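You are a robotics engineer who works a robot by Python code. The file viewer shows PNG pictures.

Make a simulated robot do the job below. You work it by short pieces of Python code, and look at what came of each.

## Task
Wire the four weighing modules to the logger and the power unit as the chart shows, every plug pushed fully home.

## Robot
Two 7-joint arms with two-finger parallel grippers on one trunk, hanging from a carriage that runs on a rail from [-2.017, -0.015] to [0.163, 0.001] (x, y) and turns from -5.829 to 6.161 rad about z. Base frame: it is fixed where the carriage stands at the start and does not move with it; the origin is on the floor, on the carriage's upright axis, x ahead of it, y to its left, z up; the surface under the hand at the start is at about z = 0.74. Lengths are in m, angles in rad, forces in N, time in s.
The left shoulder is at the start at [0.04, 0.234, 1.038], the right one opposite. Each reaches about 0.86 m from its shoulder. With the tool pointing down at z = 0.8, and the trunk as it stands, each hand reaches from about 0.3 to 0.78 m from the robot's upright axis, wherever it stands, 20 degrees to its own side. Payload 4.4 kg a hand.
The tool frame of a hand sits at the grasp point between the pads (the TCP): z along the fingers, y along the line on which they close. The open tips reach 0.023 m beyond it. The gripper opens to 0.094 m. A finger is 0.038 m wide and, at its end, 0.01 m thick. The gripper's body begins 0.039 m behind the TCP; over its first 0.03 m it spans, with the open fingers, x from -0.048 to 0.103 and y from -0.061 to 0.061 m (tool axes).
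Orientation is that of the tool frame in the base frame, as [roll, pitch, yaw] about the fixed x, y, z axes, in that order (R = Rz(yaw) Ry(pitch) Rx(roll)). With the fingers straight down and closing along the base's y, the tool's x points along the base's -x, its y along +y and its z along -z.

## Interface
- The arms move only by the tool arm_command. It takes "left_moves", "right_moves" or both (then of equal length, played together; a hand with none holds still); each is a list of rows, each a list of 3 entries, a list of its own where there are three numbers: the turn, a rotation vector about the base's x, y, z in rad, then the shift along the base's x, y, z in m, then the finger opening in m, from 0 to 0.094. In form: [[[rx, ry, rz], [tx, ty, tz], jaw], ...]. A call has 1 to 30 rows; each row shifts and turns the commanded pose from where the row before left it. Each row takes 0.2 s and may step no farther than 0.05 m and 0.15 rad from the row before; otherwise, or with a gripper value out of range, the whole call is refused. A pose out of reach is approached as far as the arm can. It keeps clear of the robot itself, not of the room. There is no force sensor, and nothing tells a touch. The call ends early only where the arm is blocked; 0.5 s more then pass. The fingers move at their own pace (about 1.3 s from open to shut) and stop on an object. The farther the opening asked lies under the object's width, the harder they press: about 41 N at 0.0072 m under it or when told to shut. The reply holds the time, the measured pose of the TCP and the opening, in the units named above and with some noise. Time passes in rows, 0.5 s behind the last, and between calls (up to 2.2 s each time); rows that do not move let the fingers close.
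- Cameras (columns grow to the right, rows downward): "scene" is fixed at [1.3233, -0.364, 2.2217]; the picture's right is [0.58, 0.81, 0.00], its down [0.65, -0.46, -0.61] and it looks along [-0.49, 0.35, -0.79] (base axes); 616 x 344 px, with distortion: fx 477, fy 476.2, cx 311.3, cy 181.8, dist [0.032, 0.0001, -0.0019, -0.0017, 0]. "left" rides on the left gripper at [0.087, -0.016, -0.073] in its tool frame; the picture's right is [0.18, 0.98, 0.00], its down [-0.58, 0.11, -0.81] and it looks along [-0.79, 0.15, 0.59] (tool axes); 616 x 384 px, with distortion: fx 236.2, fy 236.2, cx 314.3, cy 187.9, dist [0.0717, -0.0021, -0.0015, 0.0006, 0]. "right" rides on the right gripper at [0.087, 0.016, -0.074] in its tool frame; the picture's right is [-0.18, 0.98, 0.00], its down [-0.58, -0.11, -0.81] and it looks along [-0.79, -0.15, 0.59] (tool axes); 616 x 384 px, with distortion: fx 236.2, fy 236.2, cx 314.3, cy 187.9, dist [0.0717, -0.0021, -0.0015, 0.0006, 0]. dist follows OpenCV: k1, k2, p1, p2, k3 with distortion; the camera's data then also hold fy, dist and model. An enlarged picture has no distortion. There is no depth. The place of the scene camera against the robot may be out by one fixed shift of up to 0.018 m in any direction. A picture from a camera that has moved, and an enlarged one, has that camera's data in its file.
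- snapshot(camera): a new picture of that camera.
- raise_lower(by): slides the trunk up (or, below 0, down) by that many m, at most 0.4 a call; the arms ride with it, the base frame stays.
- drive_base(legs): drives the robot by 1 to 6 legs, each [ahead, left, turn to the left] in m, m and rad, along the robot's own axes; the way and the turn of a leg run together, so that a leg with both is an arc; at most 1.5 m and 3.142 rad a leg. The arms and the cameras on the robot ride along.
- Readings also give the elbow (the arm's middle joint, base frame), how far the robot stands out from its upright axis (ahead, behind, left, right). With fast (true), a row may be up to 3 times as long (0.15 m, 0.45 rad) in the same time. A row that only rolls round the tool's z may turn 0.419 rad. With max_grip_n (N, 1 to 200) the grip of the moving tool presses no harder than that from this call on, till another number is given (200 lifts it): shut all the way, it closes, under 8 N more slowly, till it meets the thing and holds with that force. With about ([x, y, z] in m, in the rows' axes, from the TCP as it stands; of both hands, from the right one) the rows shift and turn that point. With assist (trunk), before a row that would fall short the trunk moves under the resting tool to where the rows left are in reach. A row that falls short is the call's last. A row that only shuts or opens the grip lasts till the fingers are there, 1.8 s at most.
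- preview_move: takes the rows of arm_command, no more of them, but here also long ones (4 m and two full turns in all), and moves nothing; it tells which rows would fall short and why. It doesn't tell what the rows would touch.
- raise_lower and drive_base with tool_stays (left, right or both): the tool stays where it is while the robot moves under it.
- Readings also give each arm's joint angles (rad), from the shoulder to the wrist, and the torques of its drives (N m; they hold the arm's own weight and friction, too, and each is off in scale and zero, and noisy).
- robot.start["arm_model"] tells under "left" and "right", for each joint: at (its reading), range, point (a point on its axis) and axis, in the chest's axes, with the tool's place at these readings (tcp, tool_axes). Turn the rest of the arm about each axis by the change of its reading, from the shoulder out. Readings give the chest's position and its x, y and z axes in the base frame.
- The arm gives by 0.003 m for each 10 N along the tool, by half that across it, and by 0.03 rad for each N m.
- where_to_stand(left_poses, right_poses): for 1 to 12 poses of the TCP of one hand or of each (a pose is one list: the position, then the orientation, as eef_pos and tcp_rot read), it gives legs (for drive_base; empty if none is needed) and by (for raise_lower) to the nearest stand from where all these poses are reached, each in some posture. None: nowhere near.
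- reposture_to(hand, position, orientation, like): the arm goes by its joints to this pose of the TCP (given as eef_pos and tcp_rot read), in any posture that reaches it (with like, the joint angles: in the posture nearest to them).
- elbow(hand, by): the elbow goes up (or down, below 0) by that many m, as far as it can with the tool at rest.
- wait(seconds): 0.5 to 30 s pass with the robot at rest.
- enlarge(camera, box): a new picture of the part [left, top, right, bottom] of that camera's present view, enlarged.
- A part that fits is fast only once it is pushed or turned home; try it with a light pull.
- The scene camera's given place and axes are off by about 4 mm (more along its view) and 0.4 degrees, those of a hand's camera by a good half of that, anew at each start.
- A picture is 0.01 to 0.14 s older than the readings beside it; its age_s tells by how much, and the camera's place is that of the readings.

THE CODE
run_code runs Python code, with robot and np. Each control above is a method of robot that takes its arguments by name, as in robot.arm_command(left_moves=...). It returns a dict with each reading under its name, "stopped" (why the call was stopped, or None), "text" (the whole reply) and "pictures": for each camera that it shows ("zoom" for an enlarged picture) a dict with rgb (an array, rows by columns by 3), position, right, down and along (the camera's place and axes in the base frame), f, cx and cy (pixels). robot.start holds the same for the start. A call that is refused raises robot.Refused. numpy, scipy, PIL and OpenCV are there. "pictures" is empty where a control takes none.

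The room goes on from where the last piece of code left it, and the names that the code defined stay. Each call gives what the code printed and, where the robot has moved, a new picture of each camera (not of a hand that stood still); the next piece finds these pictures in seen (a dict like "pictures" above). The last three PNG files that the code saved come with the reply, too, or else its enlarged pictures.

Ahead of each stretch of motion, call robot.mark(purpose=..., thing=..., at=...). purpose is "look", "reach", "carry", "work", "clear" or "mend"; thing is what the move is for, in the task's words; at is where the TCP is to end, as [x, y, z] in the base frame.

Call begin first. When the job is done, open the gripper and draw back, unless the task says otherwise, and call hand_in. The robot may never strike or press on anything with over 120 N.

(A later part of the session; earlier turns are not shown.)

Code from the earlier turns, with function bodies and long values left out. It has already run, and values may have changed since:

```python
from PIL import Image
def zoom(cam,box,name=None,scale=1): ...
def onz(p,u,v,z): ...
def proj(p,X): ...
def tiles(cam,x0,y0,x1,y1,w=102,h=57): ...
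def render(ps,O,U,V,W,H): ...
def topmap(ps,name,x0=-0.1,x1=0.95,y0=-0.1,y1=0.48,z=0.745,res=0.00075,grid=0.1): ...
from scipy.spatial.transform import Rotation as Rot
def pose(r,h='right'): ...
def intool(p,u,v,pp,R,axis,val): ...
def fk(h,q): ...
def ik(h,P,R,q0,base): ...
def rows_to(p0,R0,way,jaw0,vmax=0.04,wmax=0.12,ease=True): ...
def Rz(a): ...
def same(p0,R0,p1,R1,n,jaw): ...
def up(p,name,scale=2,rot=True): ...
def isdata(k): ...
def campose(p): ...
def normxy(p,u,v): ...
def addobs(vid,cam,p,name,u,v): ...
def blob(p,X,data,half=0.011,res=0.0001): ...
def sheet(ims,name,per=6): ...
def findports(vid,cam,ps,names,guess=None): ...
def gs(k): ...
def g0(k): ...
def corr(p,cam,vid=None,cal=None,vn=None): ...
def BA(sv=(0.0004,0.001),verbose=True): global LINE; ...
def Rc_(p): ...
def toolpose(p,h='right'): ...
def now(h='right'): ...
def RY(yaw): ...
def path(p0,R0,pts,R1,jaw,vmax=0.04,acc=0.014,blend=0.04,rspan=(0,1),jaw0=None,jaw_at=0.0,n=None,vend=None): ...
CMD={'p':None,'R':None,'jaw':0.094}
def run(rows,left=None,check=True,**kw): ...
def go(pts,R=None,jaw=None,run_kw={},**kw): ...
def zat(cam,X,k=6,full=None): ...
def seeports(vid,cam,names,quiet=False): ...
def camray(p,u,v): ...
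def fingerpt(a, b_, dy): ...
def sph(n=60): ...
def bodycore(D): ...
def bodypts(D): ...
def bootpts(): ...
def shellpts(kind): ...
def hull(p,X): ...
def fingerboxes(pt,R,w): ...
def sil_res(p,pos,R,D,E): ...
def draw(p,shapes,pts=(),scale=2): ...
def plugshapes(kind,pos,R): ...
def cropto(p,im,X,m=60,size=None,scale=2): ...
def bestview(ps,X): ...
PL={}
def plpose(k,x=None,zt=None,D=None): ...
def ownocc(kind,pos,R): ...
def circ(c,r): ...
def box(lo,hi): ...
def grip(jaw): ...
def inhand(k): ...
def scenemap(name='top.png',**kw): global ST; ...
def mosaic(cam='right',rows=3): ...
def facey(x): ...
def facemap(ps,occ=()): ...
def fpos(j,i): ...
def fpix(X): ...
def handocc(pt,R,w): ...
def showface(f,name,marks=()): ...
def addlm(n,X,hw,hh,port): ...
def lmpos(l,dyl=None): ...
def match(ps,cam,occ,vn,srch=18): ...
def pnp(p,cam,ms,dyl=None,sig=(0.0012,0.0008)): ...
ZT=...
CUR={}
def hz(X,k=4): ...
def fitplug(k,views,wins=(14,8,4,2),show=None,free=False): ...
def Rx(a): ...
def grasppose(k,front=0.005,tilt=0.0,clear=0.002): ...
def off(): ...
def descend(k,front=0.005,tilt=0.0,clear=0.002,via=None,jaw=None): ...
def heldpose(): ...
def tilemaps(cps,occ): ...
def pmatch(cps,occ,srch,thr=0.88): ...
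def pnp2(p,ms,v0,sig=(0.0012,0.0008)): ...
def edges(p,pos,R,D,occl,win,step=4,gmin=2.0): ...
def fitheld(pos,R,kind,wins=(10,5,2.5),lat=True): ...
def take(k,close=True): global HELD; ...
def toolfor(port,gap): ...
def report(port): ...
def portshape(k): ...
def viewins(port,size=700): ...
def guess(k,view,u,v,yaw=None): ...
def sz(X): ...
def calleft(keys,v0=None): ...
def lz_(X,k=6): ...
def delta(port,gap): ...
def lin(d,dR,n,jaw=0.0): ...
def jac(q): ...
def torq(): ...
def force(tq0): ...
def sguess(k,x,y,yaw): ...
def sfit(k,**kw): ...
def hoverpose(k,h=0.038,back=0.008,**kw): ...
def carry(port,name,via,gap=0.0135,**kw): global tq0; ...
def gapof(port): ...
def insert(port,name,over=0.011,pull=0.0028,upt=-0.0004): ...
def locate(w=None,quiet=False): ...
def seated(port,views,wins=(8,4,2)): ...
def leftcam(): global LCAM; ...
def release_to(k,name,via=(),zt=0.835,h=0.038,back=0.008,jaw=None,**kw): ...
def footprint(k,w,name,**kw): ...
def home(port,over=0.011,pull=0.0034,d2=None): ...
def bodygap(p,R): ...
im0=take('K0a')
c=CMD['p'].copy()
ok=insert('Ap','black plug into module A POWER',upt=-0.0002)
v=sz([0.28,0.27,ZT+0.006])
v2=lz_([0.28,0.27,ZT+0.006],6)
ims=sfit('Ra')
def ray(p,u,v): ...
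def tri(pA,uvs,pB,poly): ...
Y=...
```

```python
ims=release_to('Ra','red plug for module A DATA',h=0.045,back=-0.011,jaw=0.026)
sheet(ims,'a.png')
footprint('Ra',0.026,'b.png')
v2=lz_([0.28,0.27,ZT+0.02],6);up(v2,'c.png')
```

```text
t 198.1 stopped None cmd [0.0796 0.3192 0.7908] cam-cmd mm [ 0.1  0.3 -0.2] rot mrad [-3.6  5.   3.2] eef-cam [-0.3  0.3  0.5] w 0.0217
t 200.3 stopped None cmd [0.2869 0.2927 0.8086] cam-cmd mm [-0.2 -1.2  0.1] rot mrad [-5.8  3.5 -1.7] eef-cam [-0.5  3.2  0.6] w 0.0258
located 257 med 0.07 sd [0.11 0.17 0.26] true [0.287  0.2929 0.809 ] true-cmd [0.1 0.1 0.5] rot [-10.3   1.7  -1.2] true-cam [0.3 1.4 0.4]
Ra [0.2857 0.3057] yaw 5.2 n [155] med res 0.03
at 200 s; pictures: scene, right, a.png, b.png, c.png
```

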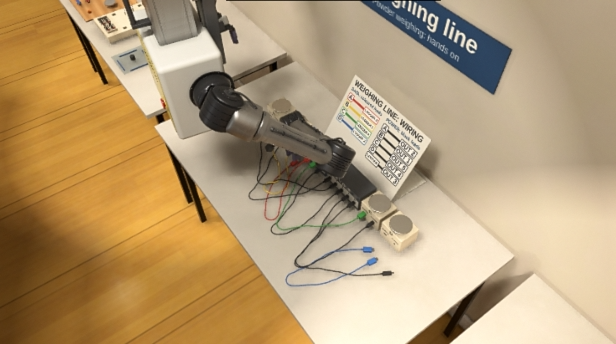

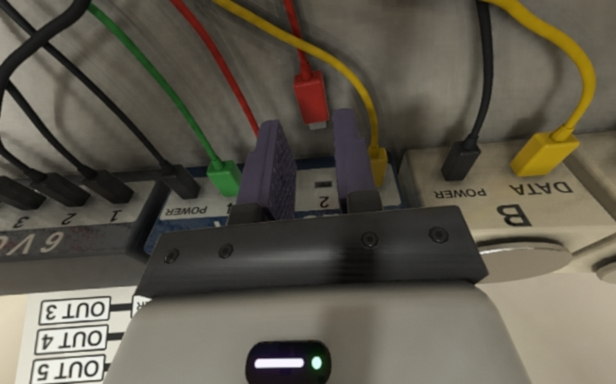

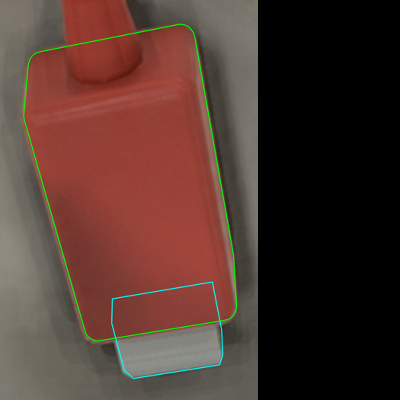

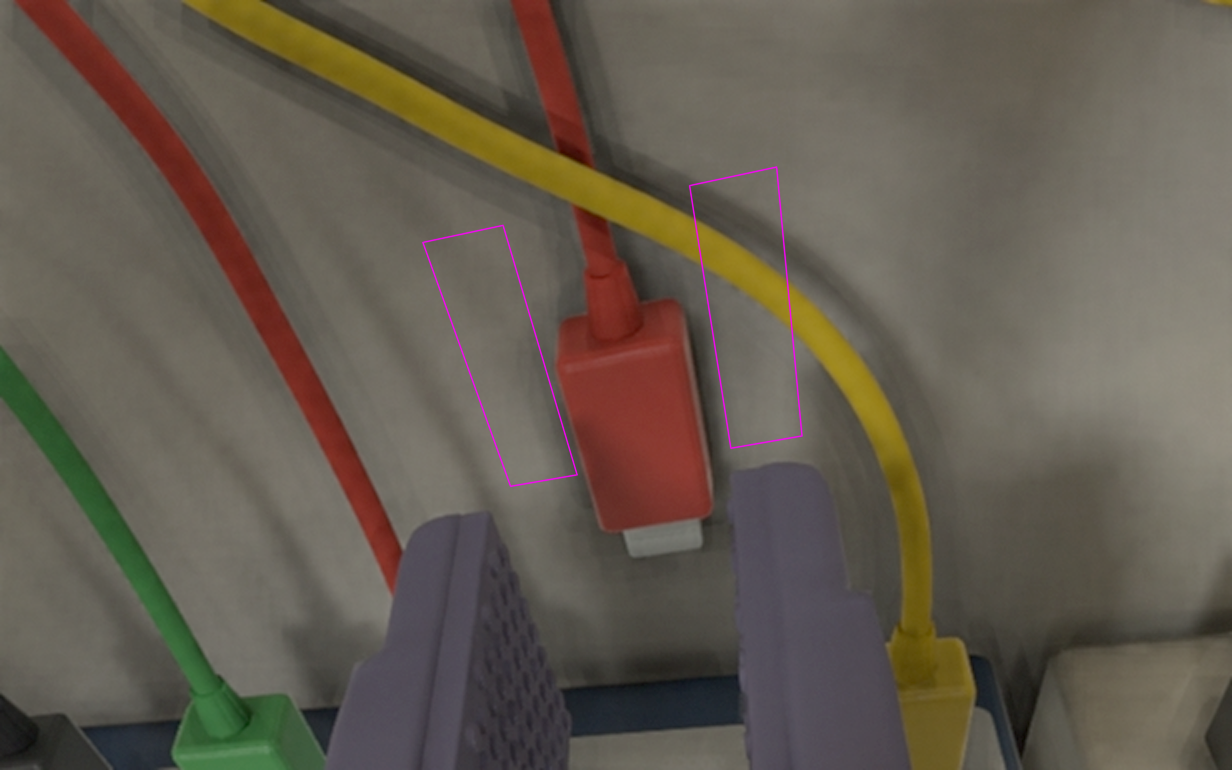

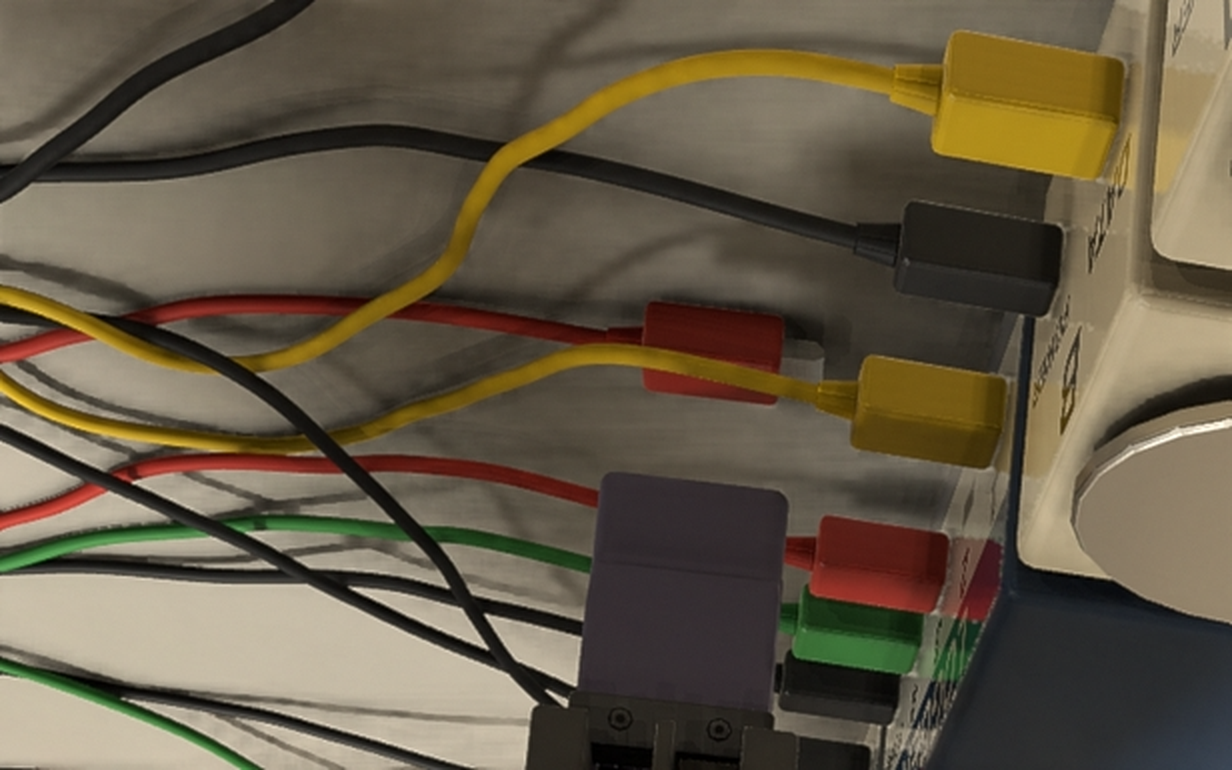

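```python
fw=Rz(PL['Ra']['x'][2])@np.array([0,1.,0])
descend('Ra',clear=0.0024,via=[fw*0.011+[0,0,0.02],fw*0.010+[0,0,0.004]])
im0=take('Ra')
sheet([im0],'a.png')
v2=lz_([0.28,0.27,ZT+0.02],6);up(v2,'c.png')
up(hz([0.285,0.27,ZT+0.01],2.2),'b.png')
```

```text
gap (array([18.2, 20.9, 36.1, 44.8, 46.6, 50.3, 18.2, 20.9]), array([0.808, 0.808, 0.803, 0.803, 0.741, 0.741, 0.803, 0.803]))
t 201.8 stopped None cmd [0.2878 0.2817 0.7635] cam-cmd mm [ 0.2 -0.3 -0.2] rot mrad [-3.9  3.9 -1. ] eef-cam [-0.3  1.1  2.2] w 0.0258
t 202.6 stopped None cmd [0.2878 0.2817 0.7635] cam-cmd mm [ 0.2 -0.2 -0.1] rot mrad [-4.   3.9 -1.2] eef-cam [-0.2  1.1  2.2] w 0.0167
located 73 med 0.05 sd [0.26 0.07 0.13] true [0.2882 0.2825 0.7636] true-cmd [0.4 0.8 0.1] rot [-4.   2.6 -1.1] true-cam [0.2 1.  0.3]
fit held: n 167 res 0.03 shift (across, along) mm [-0.3   0.15]
held [-23.56   0.4   18.88]
at 203 s; pictures: scene, right, a.png, c.png, b.png
```

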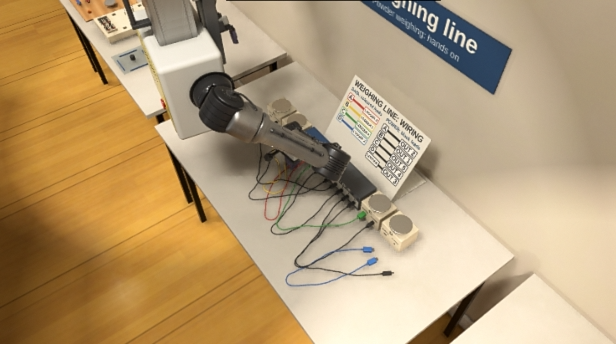

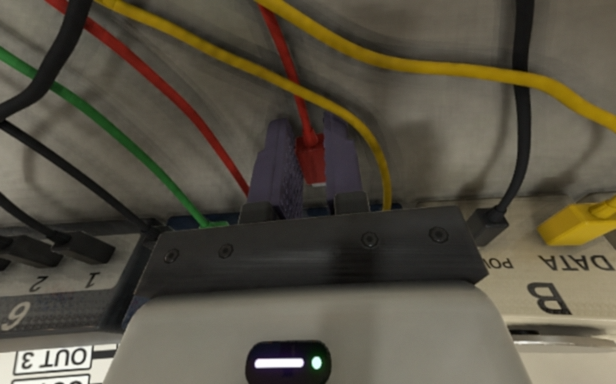

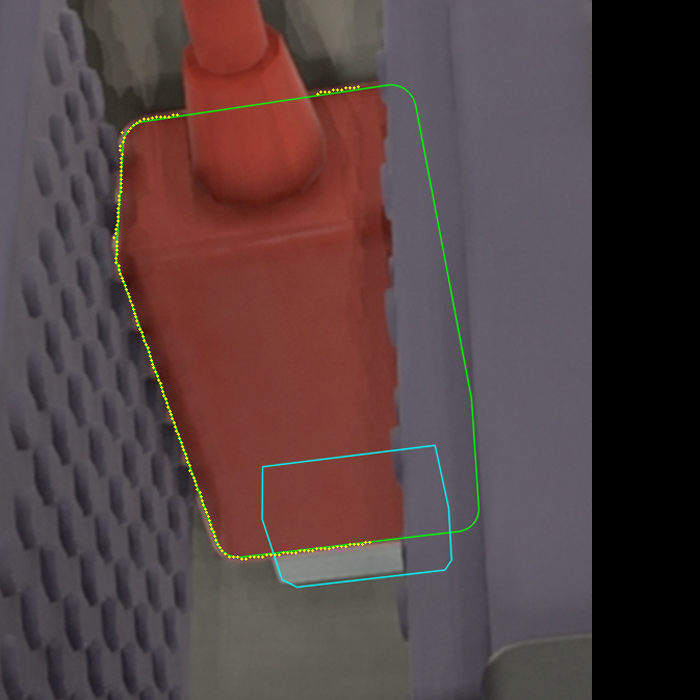

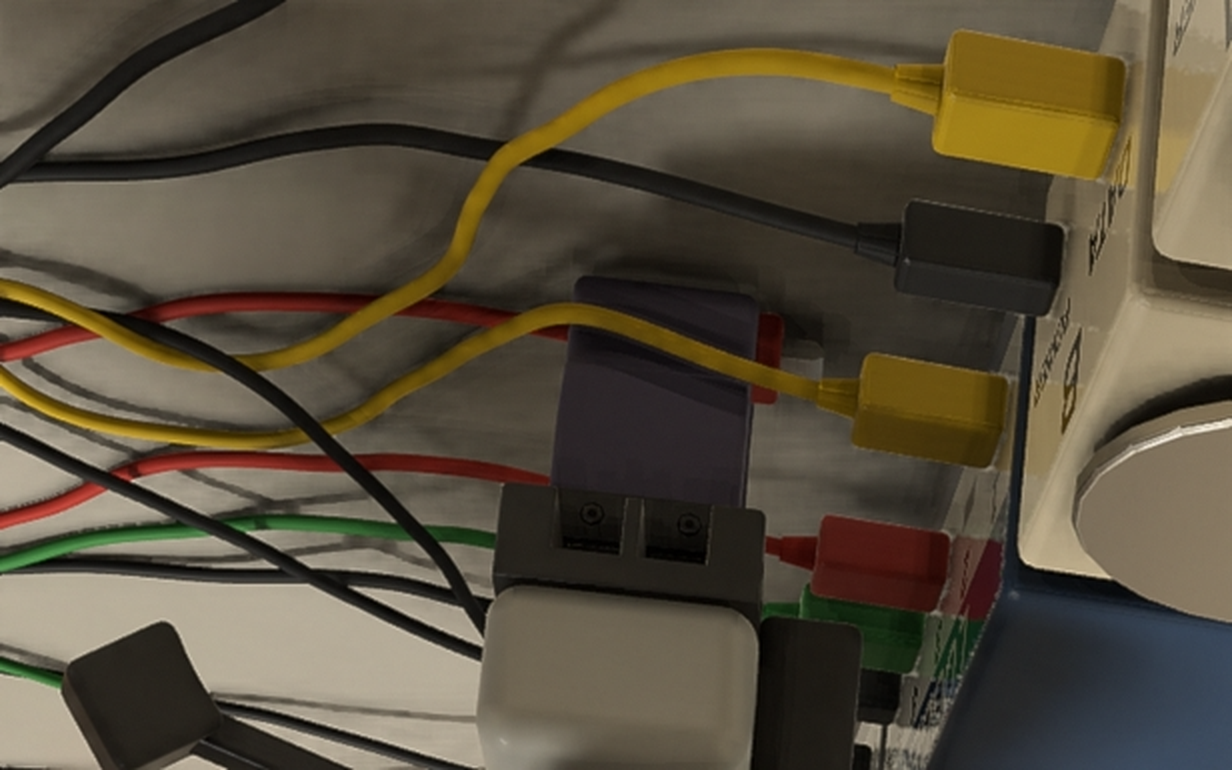

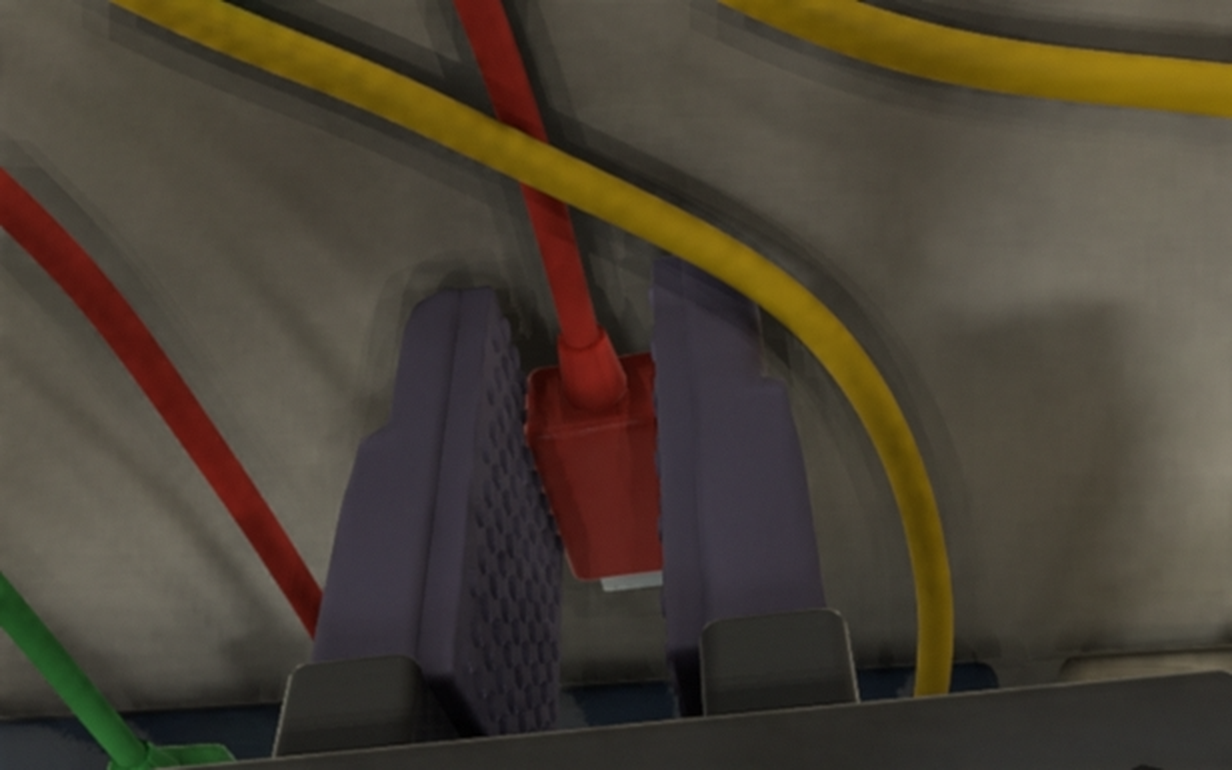

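```python
c=CMD['p'].copy()
ims=carry('Ad','red plug to module A DATA',[c+[0,0.006,0.04],c+[-0.005,0.006,0.115],(0.15,0.265,0.87),(0.033,0.24,0.84),(0.033,0.262,0.802)])
sheet(ims,'a.png')
scenemap()
```

```text
t 206.6 stopped None cmd [0.0331 0.3095 0.7898] cam-cmd mm [-0.1 -1.1  0.2] rot mrad [-6.4  1.8  1.6] eef-cam [0.6 1.3 1. ] w 0.0167
located 54 med 0.06 sd [0.25 0.36 0.19] true [0.0335 0.308  0.7895] true-cmd [ 0.4 -1.4 -0.3] rot [-6.4  1.   2.2] true-cam [ 0.5 -0.4 -0.4]
Ad tip across 0.29 up -0.97 | body gap 16.06 mm | pitch roll yaw deg [-0.37  0.06  0.12]
fit held: n 166 res 0.04 shift (across, along) mm [0.04 0.03]
at 207 s; pictures: scene, right, a.png, top.png
```

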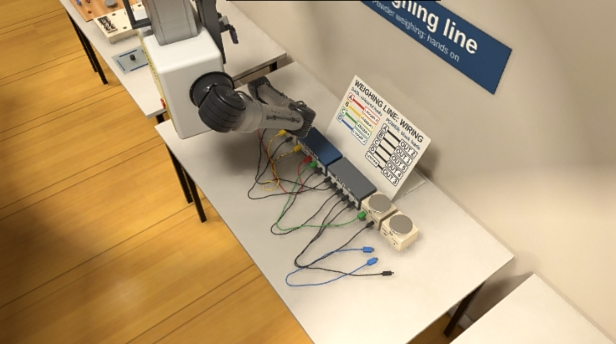

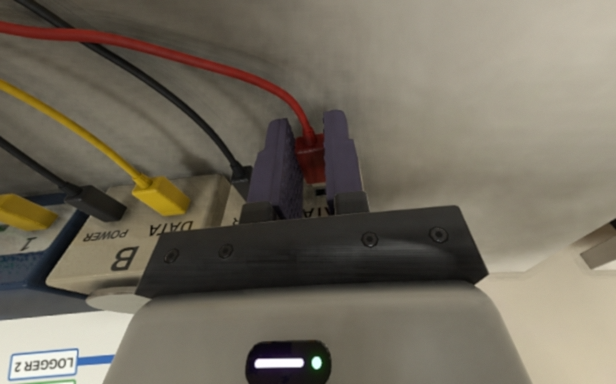

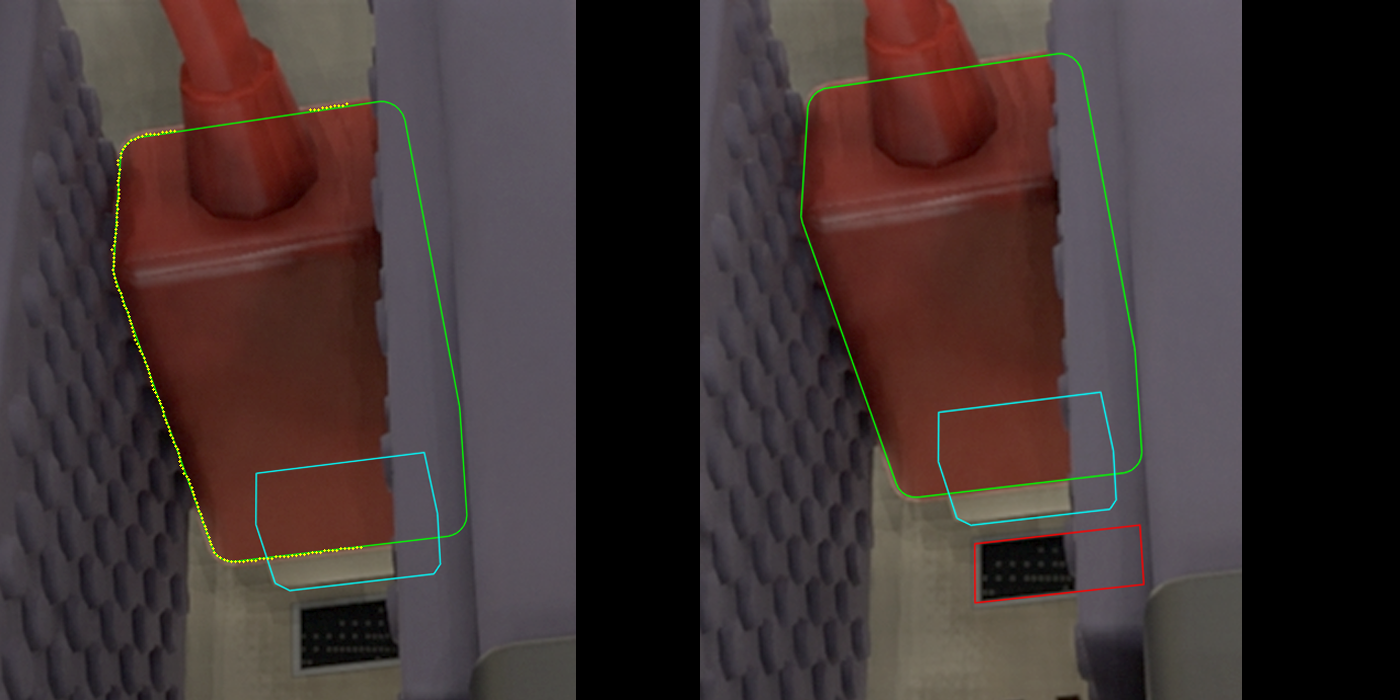

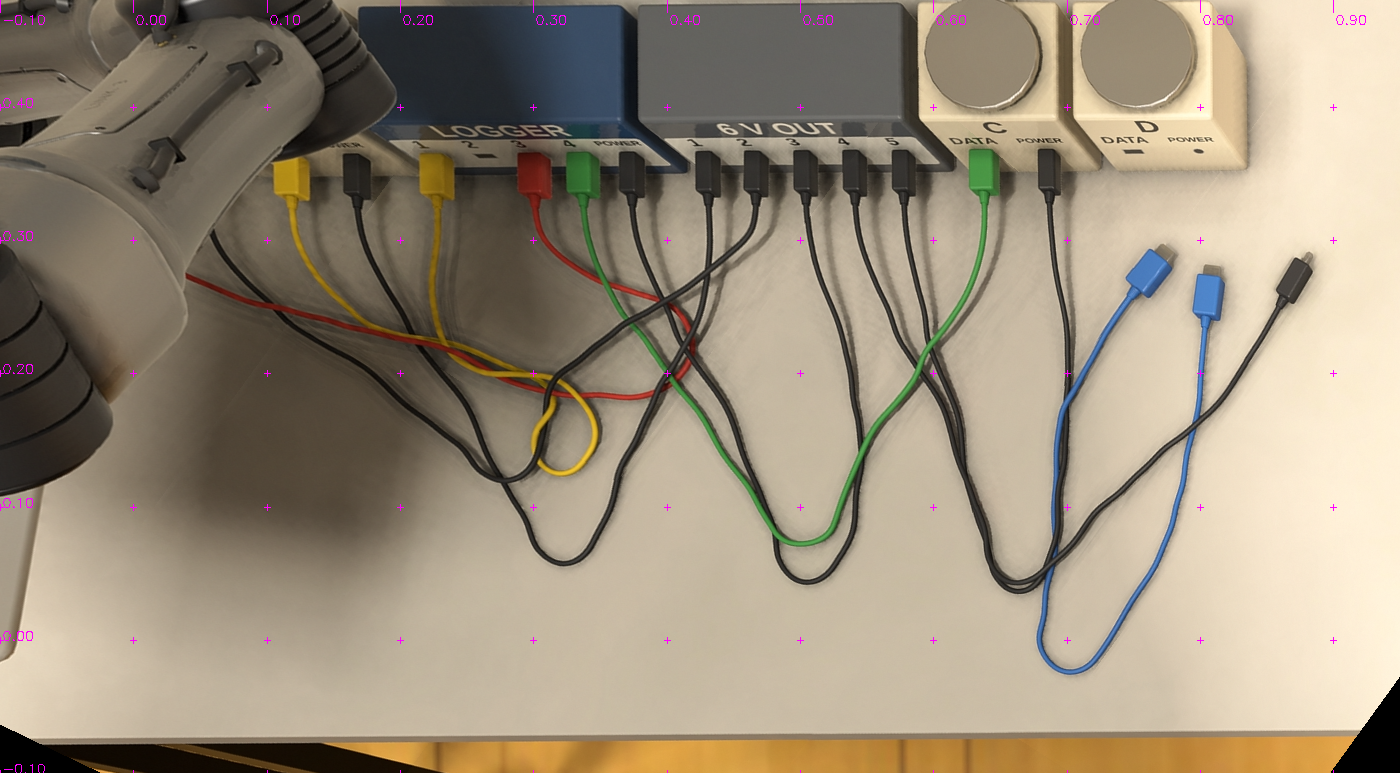

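```python
ok=insert('Ad','red plug into module A DATA',upt=-0.0002)
print(ok)
scenemap()
up(sz([0.70,0.12,ZT+0.006]),'a.png')
up(sz([0.74,0.23,ZT+0.006]),'b.png')
```

```text
Ad tip across 0.29 up -0.97 | body gap 16.06 mm | pitch roll yaw deg [-0.37  0.06  0.12]
t 207.6 stopped None cmd [0.0327 0.324  0.7905] cam-cmd mm [ 0.1 -4.7 -1.5] rot mrad [-11.8   2.1   1.6] eef-cam [-1.7  0.7  2.8] w 0.0167
Ad tip across -0.05 up -0.54 | body gap 4.85 mm | pitch roll yaw deg [-0.68  0.1   0.09]
force on plug N [-0.1  7.1 -0.1]
t 208.7 stopped None cmd [0.0326 0.3373 0.7905] cam-cmd mm [ -1.3 -12.6  -0.2] rot mrad [-23.2   3.2   5.8] eef-cam [0.3 1.4 1.4] w 0.0167
Ad tip across -0.76 up -0.31 | body gap -0.36 mm | pitch roll yaw deg [-0.41  0.2   0.33]
force on plug N [-1.5 22.3 -1.8]
fit held: n 162 res 0.05 shift (across, along) mm [0.   0.05]
seat figure -0.10 (home is about -0.5)
t 209.7 stopped None cmd [0.0327 0.3235 0.7905] cam-cmd mm [-1.3  0.5 -0.5] rot mrad [-2.5  3.   2. ] eef-cam [0.2 2.  1.6] w 0.0167
Ad tip across -0.49 up -0.28 | body gap -0.60 mm | pitch roll yaw deg [-0.15  0.11  0.17]
force on plug N [ 2.3 -0.9  2.3]
HOLDS
True
at 210 s; pictures: scene, right, top.png, a.png, b.png
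```

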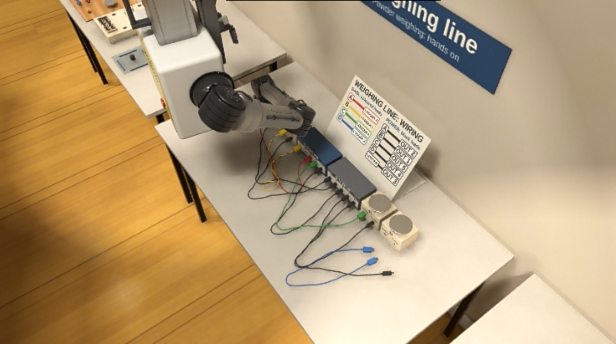

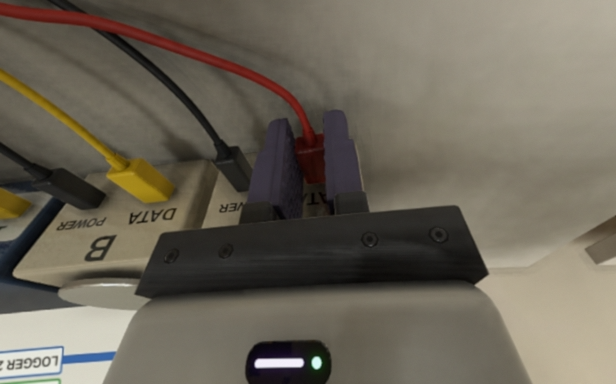

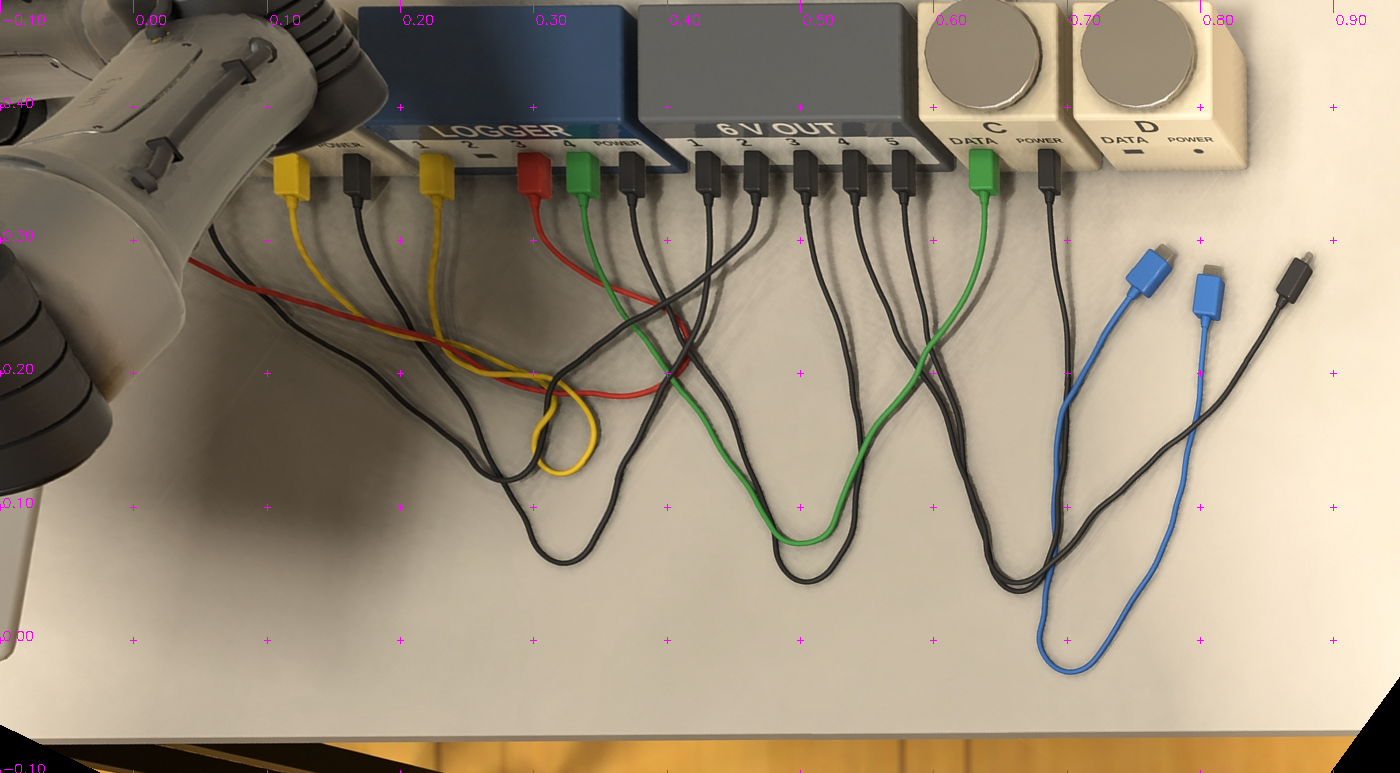

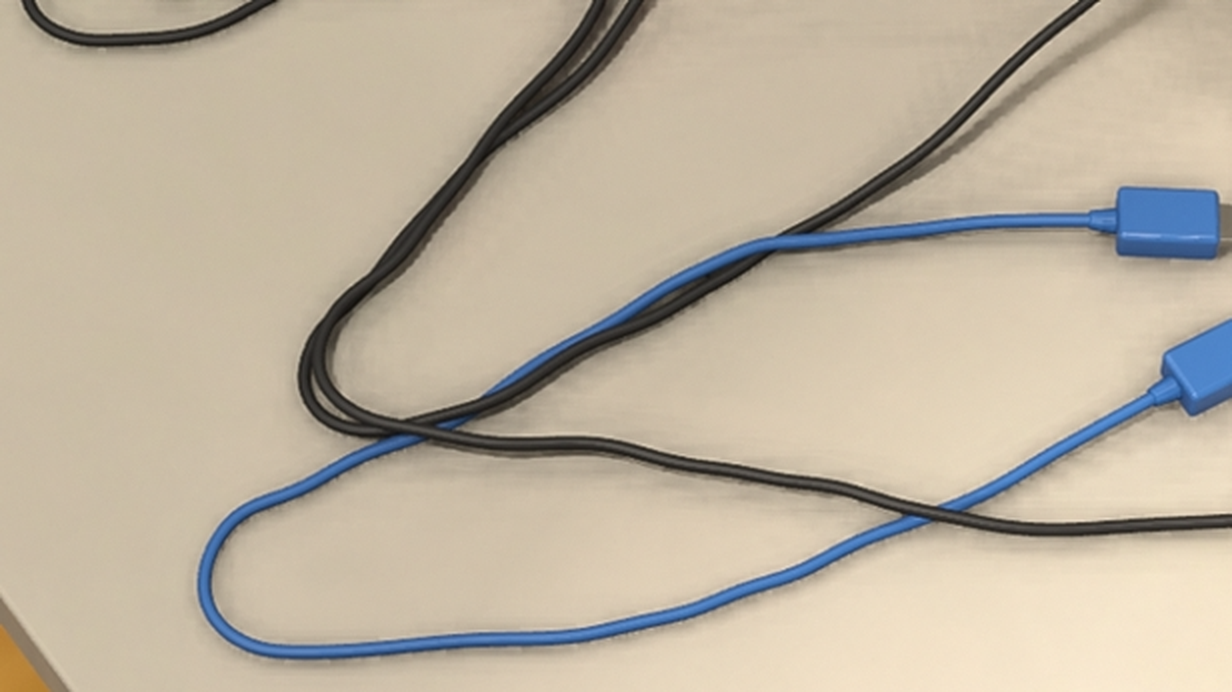

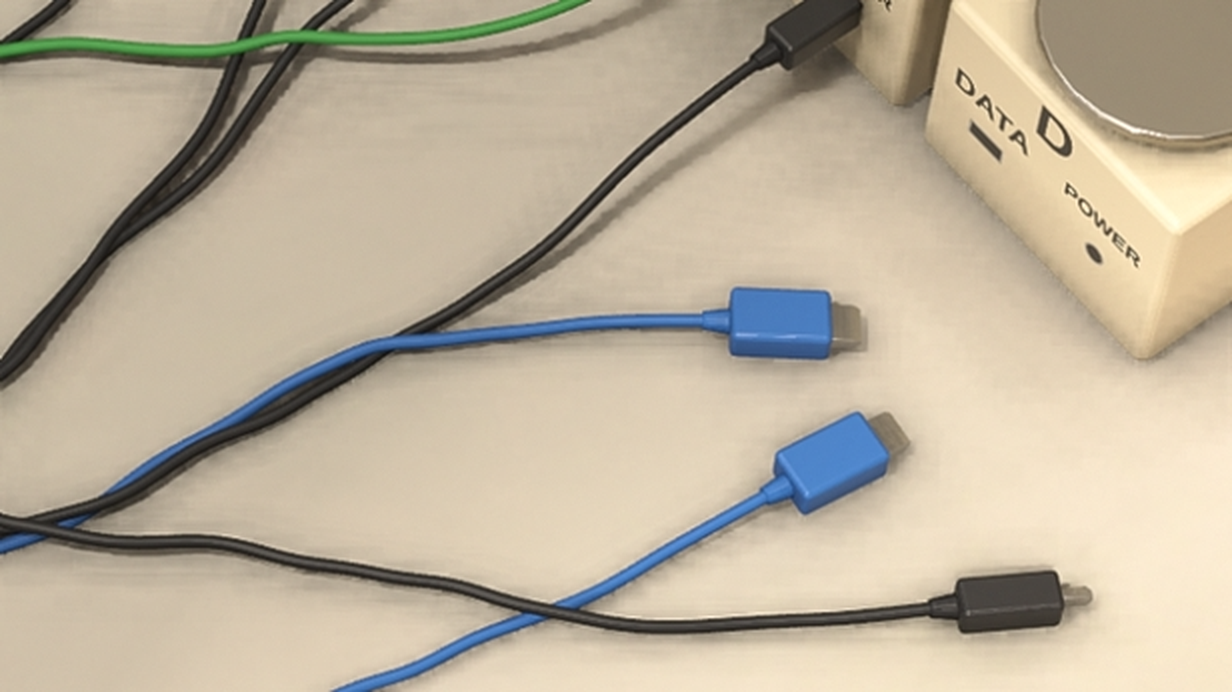

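```python
sguess('Ba',0.762,0.276,-35);ims=sfit('Ba')
sguess('Bb',0.806,0.257,-4);ims+=sfit('Bb')
sguess('K3b',0.871,0.27,-27);ims+=sfit('K3b')
sheet(ims,'a.png')
g,Rg=grasppose('Ba');print(g,bodygap(g,Rg))
hp,_=hoverpose('Ba',0.038,0.008)
rv=Rot.from_matrix(Rg@CMD['R'].T).as_rotvec();c=CMD['p'].copy()
r=robot.preview_move(right_moves=[[[0,0,0],[0,-0.008,0.045],0.028],[rv.tolist(),(hp-c-[0,-0.008,0.045]).tolist(),0.028],[[0,0,0],(g-hp).tolist(),0.028]])
print(r['text'])
if 'every row is in reach' in r['text']:
    ims=release_to('Ba','blue plug for LOGGER 2',via=[(0.12,0.285,0.84)],zt=0.838)
    sheet(ims,'b.png');footprint('Ba',0.028,'c.png')
```

```text
Ba [0.7709 0.2864] yaw -35.5 n [41] med res 0.11 
Bb [0.8085 0.271 ] yaw -5.8 n [38] med res 0.09 
K3b [0.8784 0.2817] yaw -29.4 n [40] med res 0.09 
[0.757  0.2669 0.7636] (array([55.9, 37.1, 94. , 33. , 82.9, 57.1, 55.9, 37.1]), array([0.808, 0.808, 0.803, 0.803, 0.741, 0.741, 0.803, 0.803]))
every row is in reach
t 210.7 stopped None cmd [0.0327 0.3235 0.7905] cam-cmd mm [-0.3 -0.   1.4] rot mrad [-2.2  3.3  2.5] eef-cam [ 1.3  1.2 -0.1] w 0.026
t 215.7 stopped None cmd [0.7523 0.2604 0.8016] cam-cmd mm [ 0.8 -0.   1.2] rot mrad [ 1.9  3.2 -1.6] eef-cam [0.3 0.9 2.1] w 0.0277
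located 66 med 0.05 sd [0.15 0.19 0.16] true [0.7543 0.2589 0.8027] true-cmd [ 2.  -1.5  1.2] rot [ 1.9  3.5 -1.7] true-cam [ 1.2 -1.5  0. ]
Ba [0.7701 0.2871] yaw -34.3 n [73] med res 0.05
at 216 s; pictures: scene, right, a.png, b.png, c.png
```

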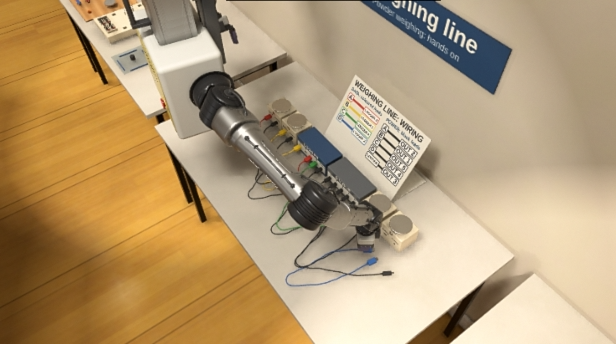

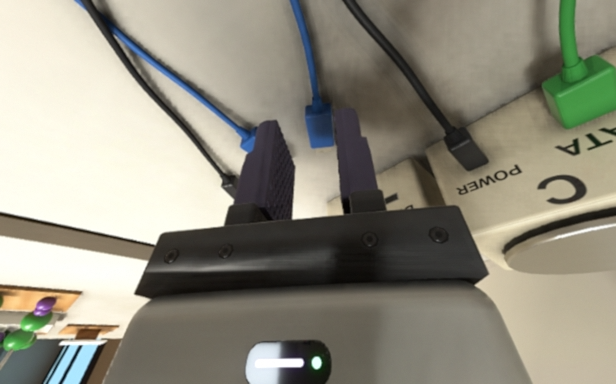

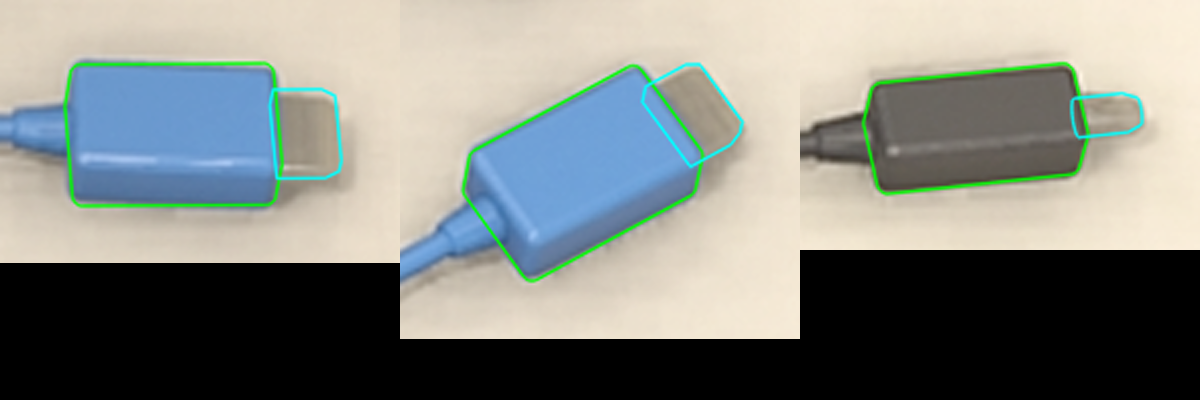

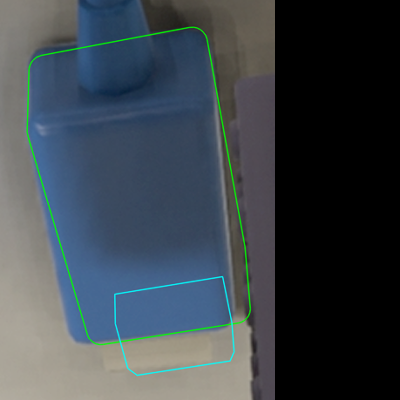

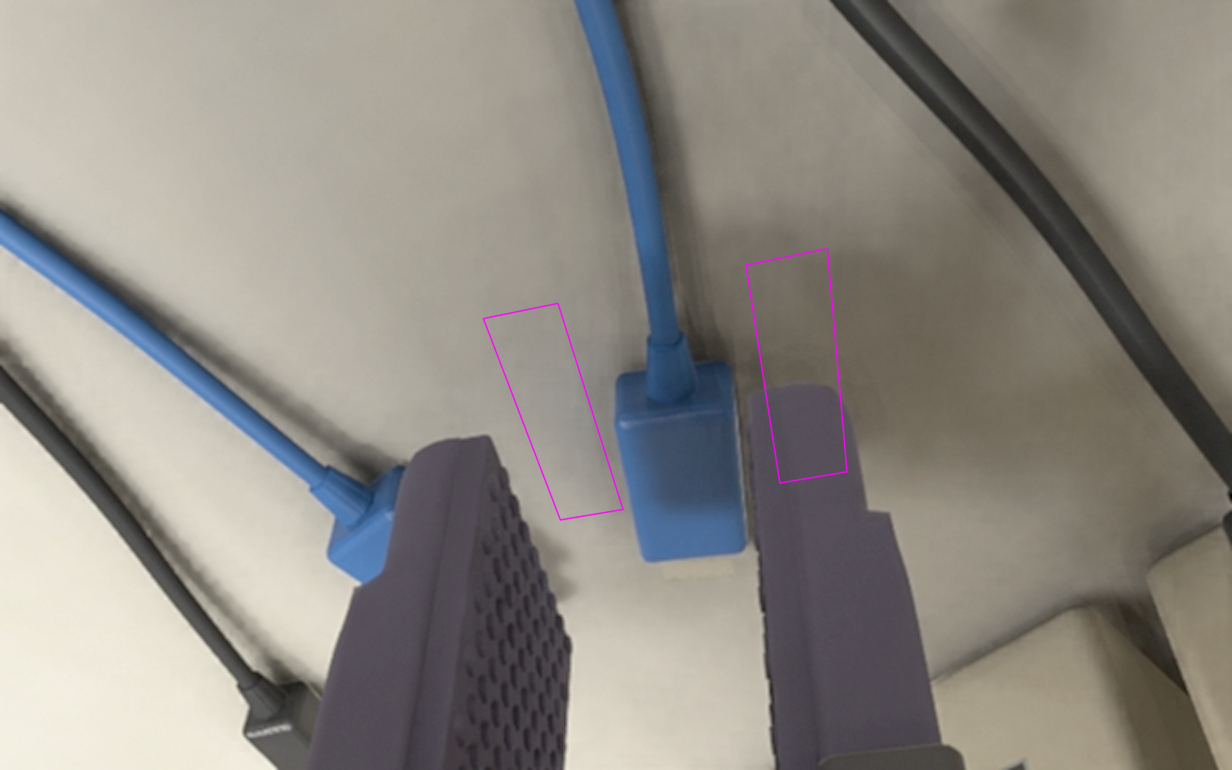

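```python
vv=hz(plpose('Ba')[0]-Rz(PL['Ba']['x'][2])@[0,.012,0]);vs=sz(plpose('Ba')[0]-[0,0.012,0])
x0=PL['Ba']['x'].copy();ims=[]
for dy in(-7,):
    PL['Ba']['x']=x0+[0.0015,-0.001,np.radians(dy)]
    ims+=fitplug('Ba',[(vv,CUR['occ'])],wins=(20,14,8,4,2))
ims+=fitplug('Ba',[(vv,CUR['occ'])],wins=(8,4,2),free=True)
sheet(ims,'a.png')
up(vv,'b.png')
Image.fromarray(draw(vs,plugshapes('d',*plpose('Ba')))).save('c.png')
```

```text
Ba [0.7714 0.2861] yaw -37.7 n [88] med res 0.03 
Ba [0.7705 0.2853] yaw -37.7 n [86] med res 0.06 dz 1.2 pitch -1.2 roll 0.6
at 216 s; pictures: a.png, b.png, c.png
```

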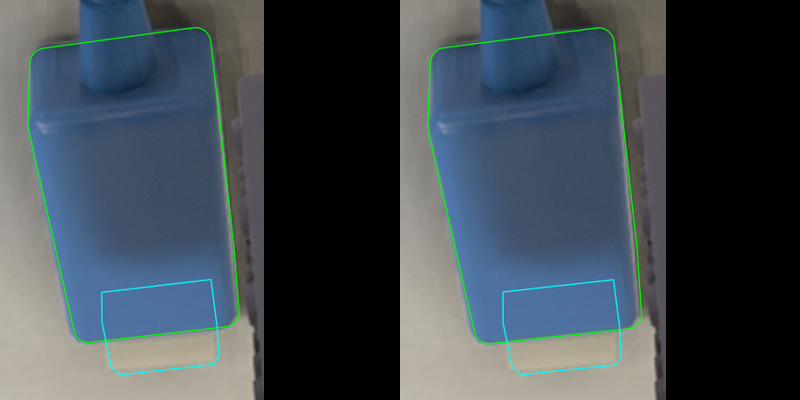

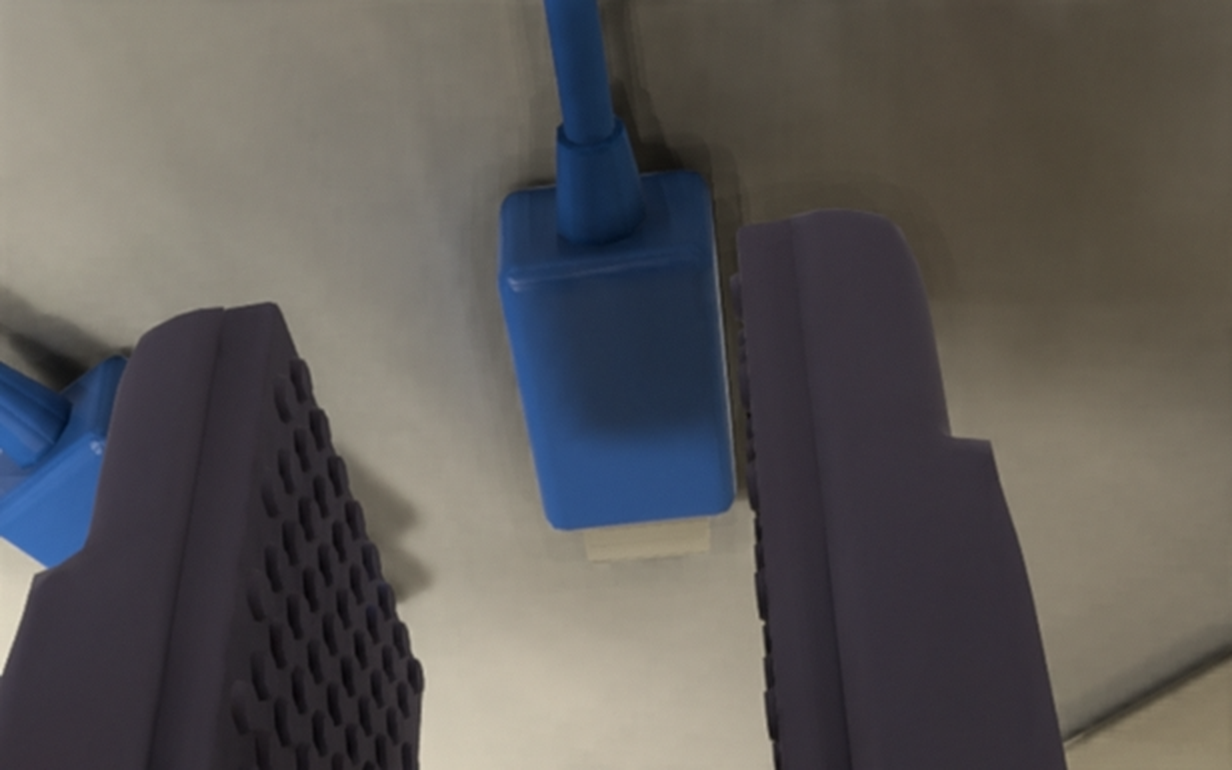

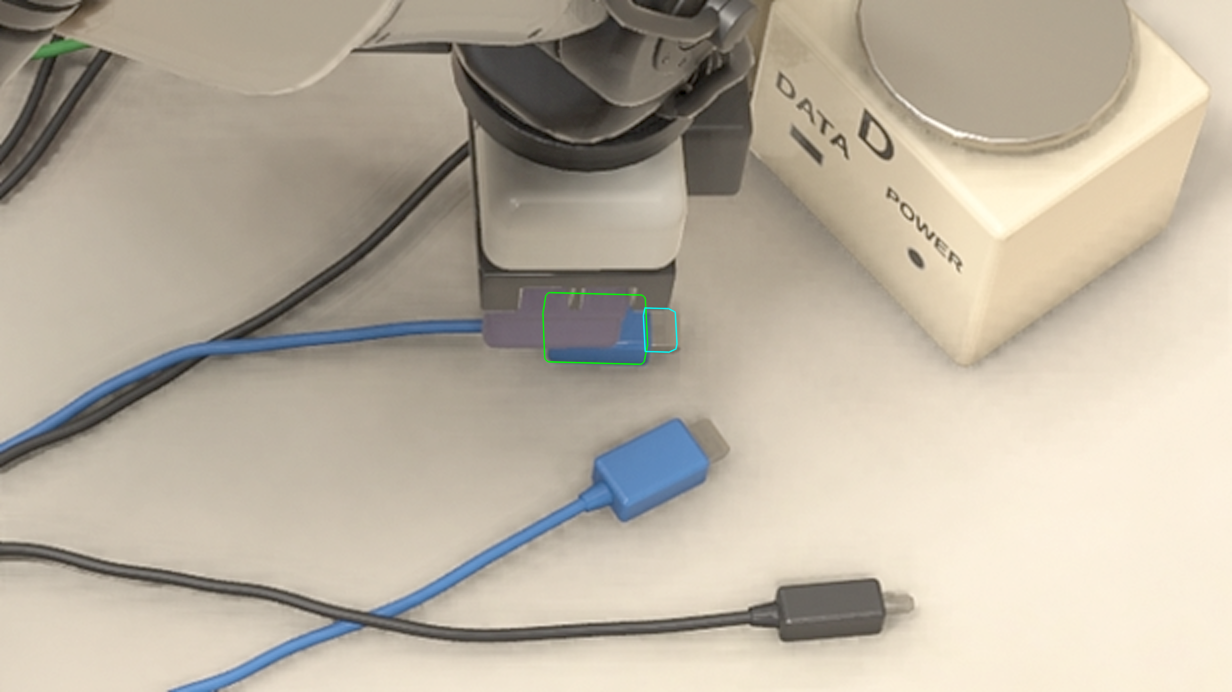

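```python
PL['Ba']['x']=np.array([0.7714,0.2861,np.radians(-37.7)])
descend('Ba',clear=0.0024)
im0=take('Ba')
sheet([im0],'a.png')
print(toolfor('L2',0.0135)[0])
```

```text
gap (array([57.3, 37.6, 96.1, 31.9, 83.8, 56.7, 57.3, 37.6]), array([0.808, 0.808, 0.803, 0.803, 0.741, 0.741, 0.803, 0.803]))
t 217.2 stopped None cmd [0.7548 0.2685 0.7628] cam-cmd mm [0.6 0.8 1.1] rot mrad [ 1.7  2.8 -4. ] eef-cam [-0.8 -0.3  2.1] w 0.0277
t 217.9 stopped None cmd [0.7548 0.2685 0.7628] cam-cmd mm [0.6 1.  1.1] rot mrad [ 1.7  2.8 -4. ] eef-cam [-0.7 -0.3  2.2] w 0.0167
located 28 med 0.03 sd [0.14 0.7  0.27] true [0.756  0.267  0.7633] true-cmd [ 1.2 -1.5  0.5] rot [ 1.6  2.8 -4. ] true-cam [ 0.6 -2.5 -0.7]
fit held: n 167 res 0.10 shift (across, along) mm [-0.2  -0.16]
held [-24.37   0.3   18.62]
[0.2851 0.3112 0.7899]
at 218 s; pictures: scene, right, a.png
```

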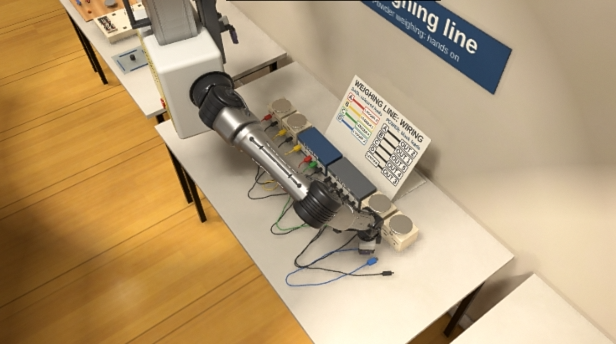

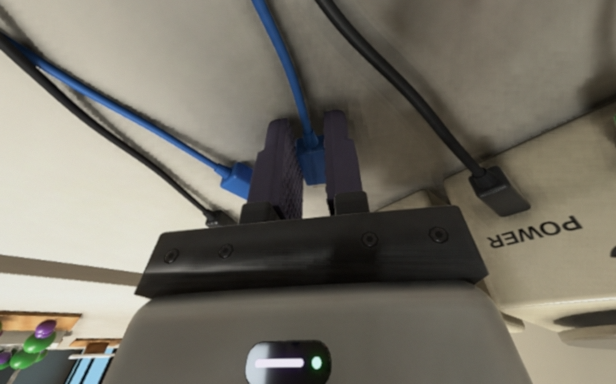

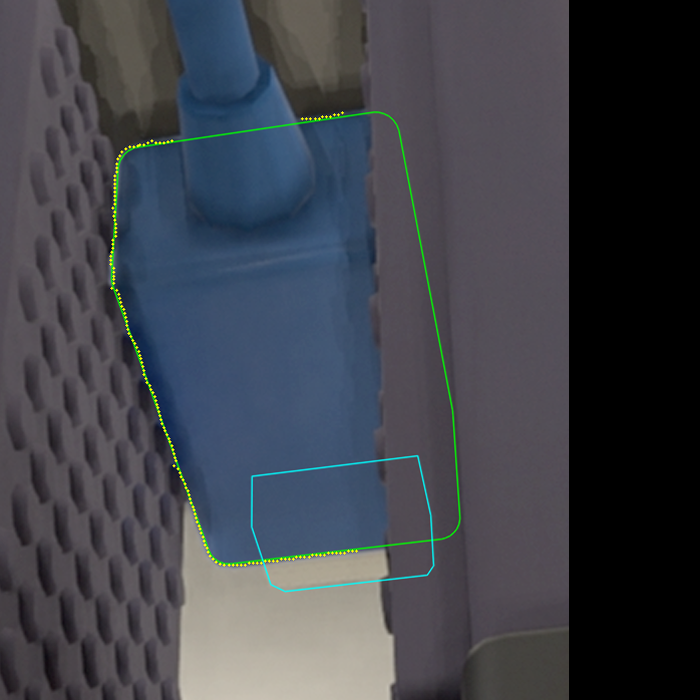

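```python
c=CMD['p'].copy()
ims=carry('L2','blue plug to LOGGER 2',[c+[-0.005,-0.005,0.085],(0.55,0.235,0.87),(0.30,0.238,0.845),(0.2845,0.262,0.805)],vmax=0.032)
sheet(ims,'a.png')
scenemap()
pos,R=heldpose();v=lz_(pos,6)
Image.fromarray(draw(v,plugshapes('d',pos,R))).save('b.png')
```

```text
t 223.1 stopped None cmd [0.2851 0.3102 0.7894] cam-cmd mm [ 0.3 -0.5  0.4] rot mrad [-3.4  2.2  2.7] eef-cam [-0.6  2.4  0.3] w 0.0167
located 162 med 0.07 sd [0.16 0.09 0.11] true [0.2858 0.3101 0.79  ] true-cmd [ 0.7 -0.1  0.6] rot [-4.1 -0.   1.7] true-cam [0.4 0.4 0.1]
L2 tip across 0.67 up -0.05 | body gap 14.69 mm | pitch roll yaw deg [-0.24 -0.    0.1 ]
fit held: n 164 res 0.04 shift (across, along) mm [-0.05  0.03]
at 223 s; pictures: scene, right, a.png, top.png, b.png
```

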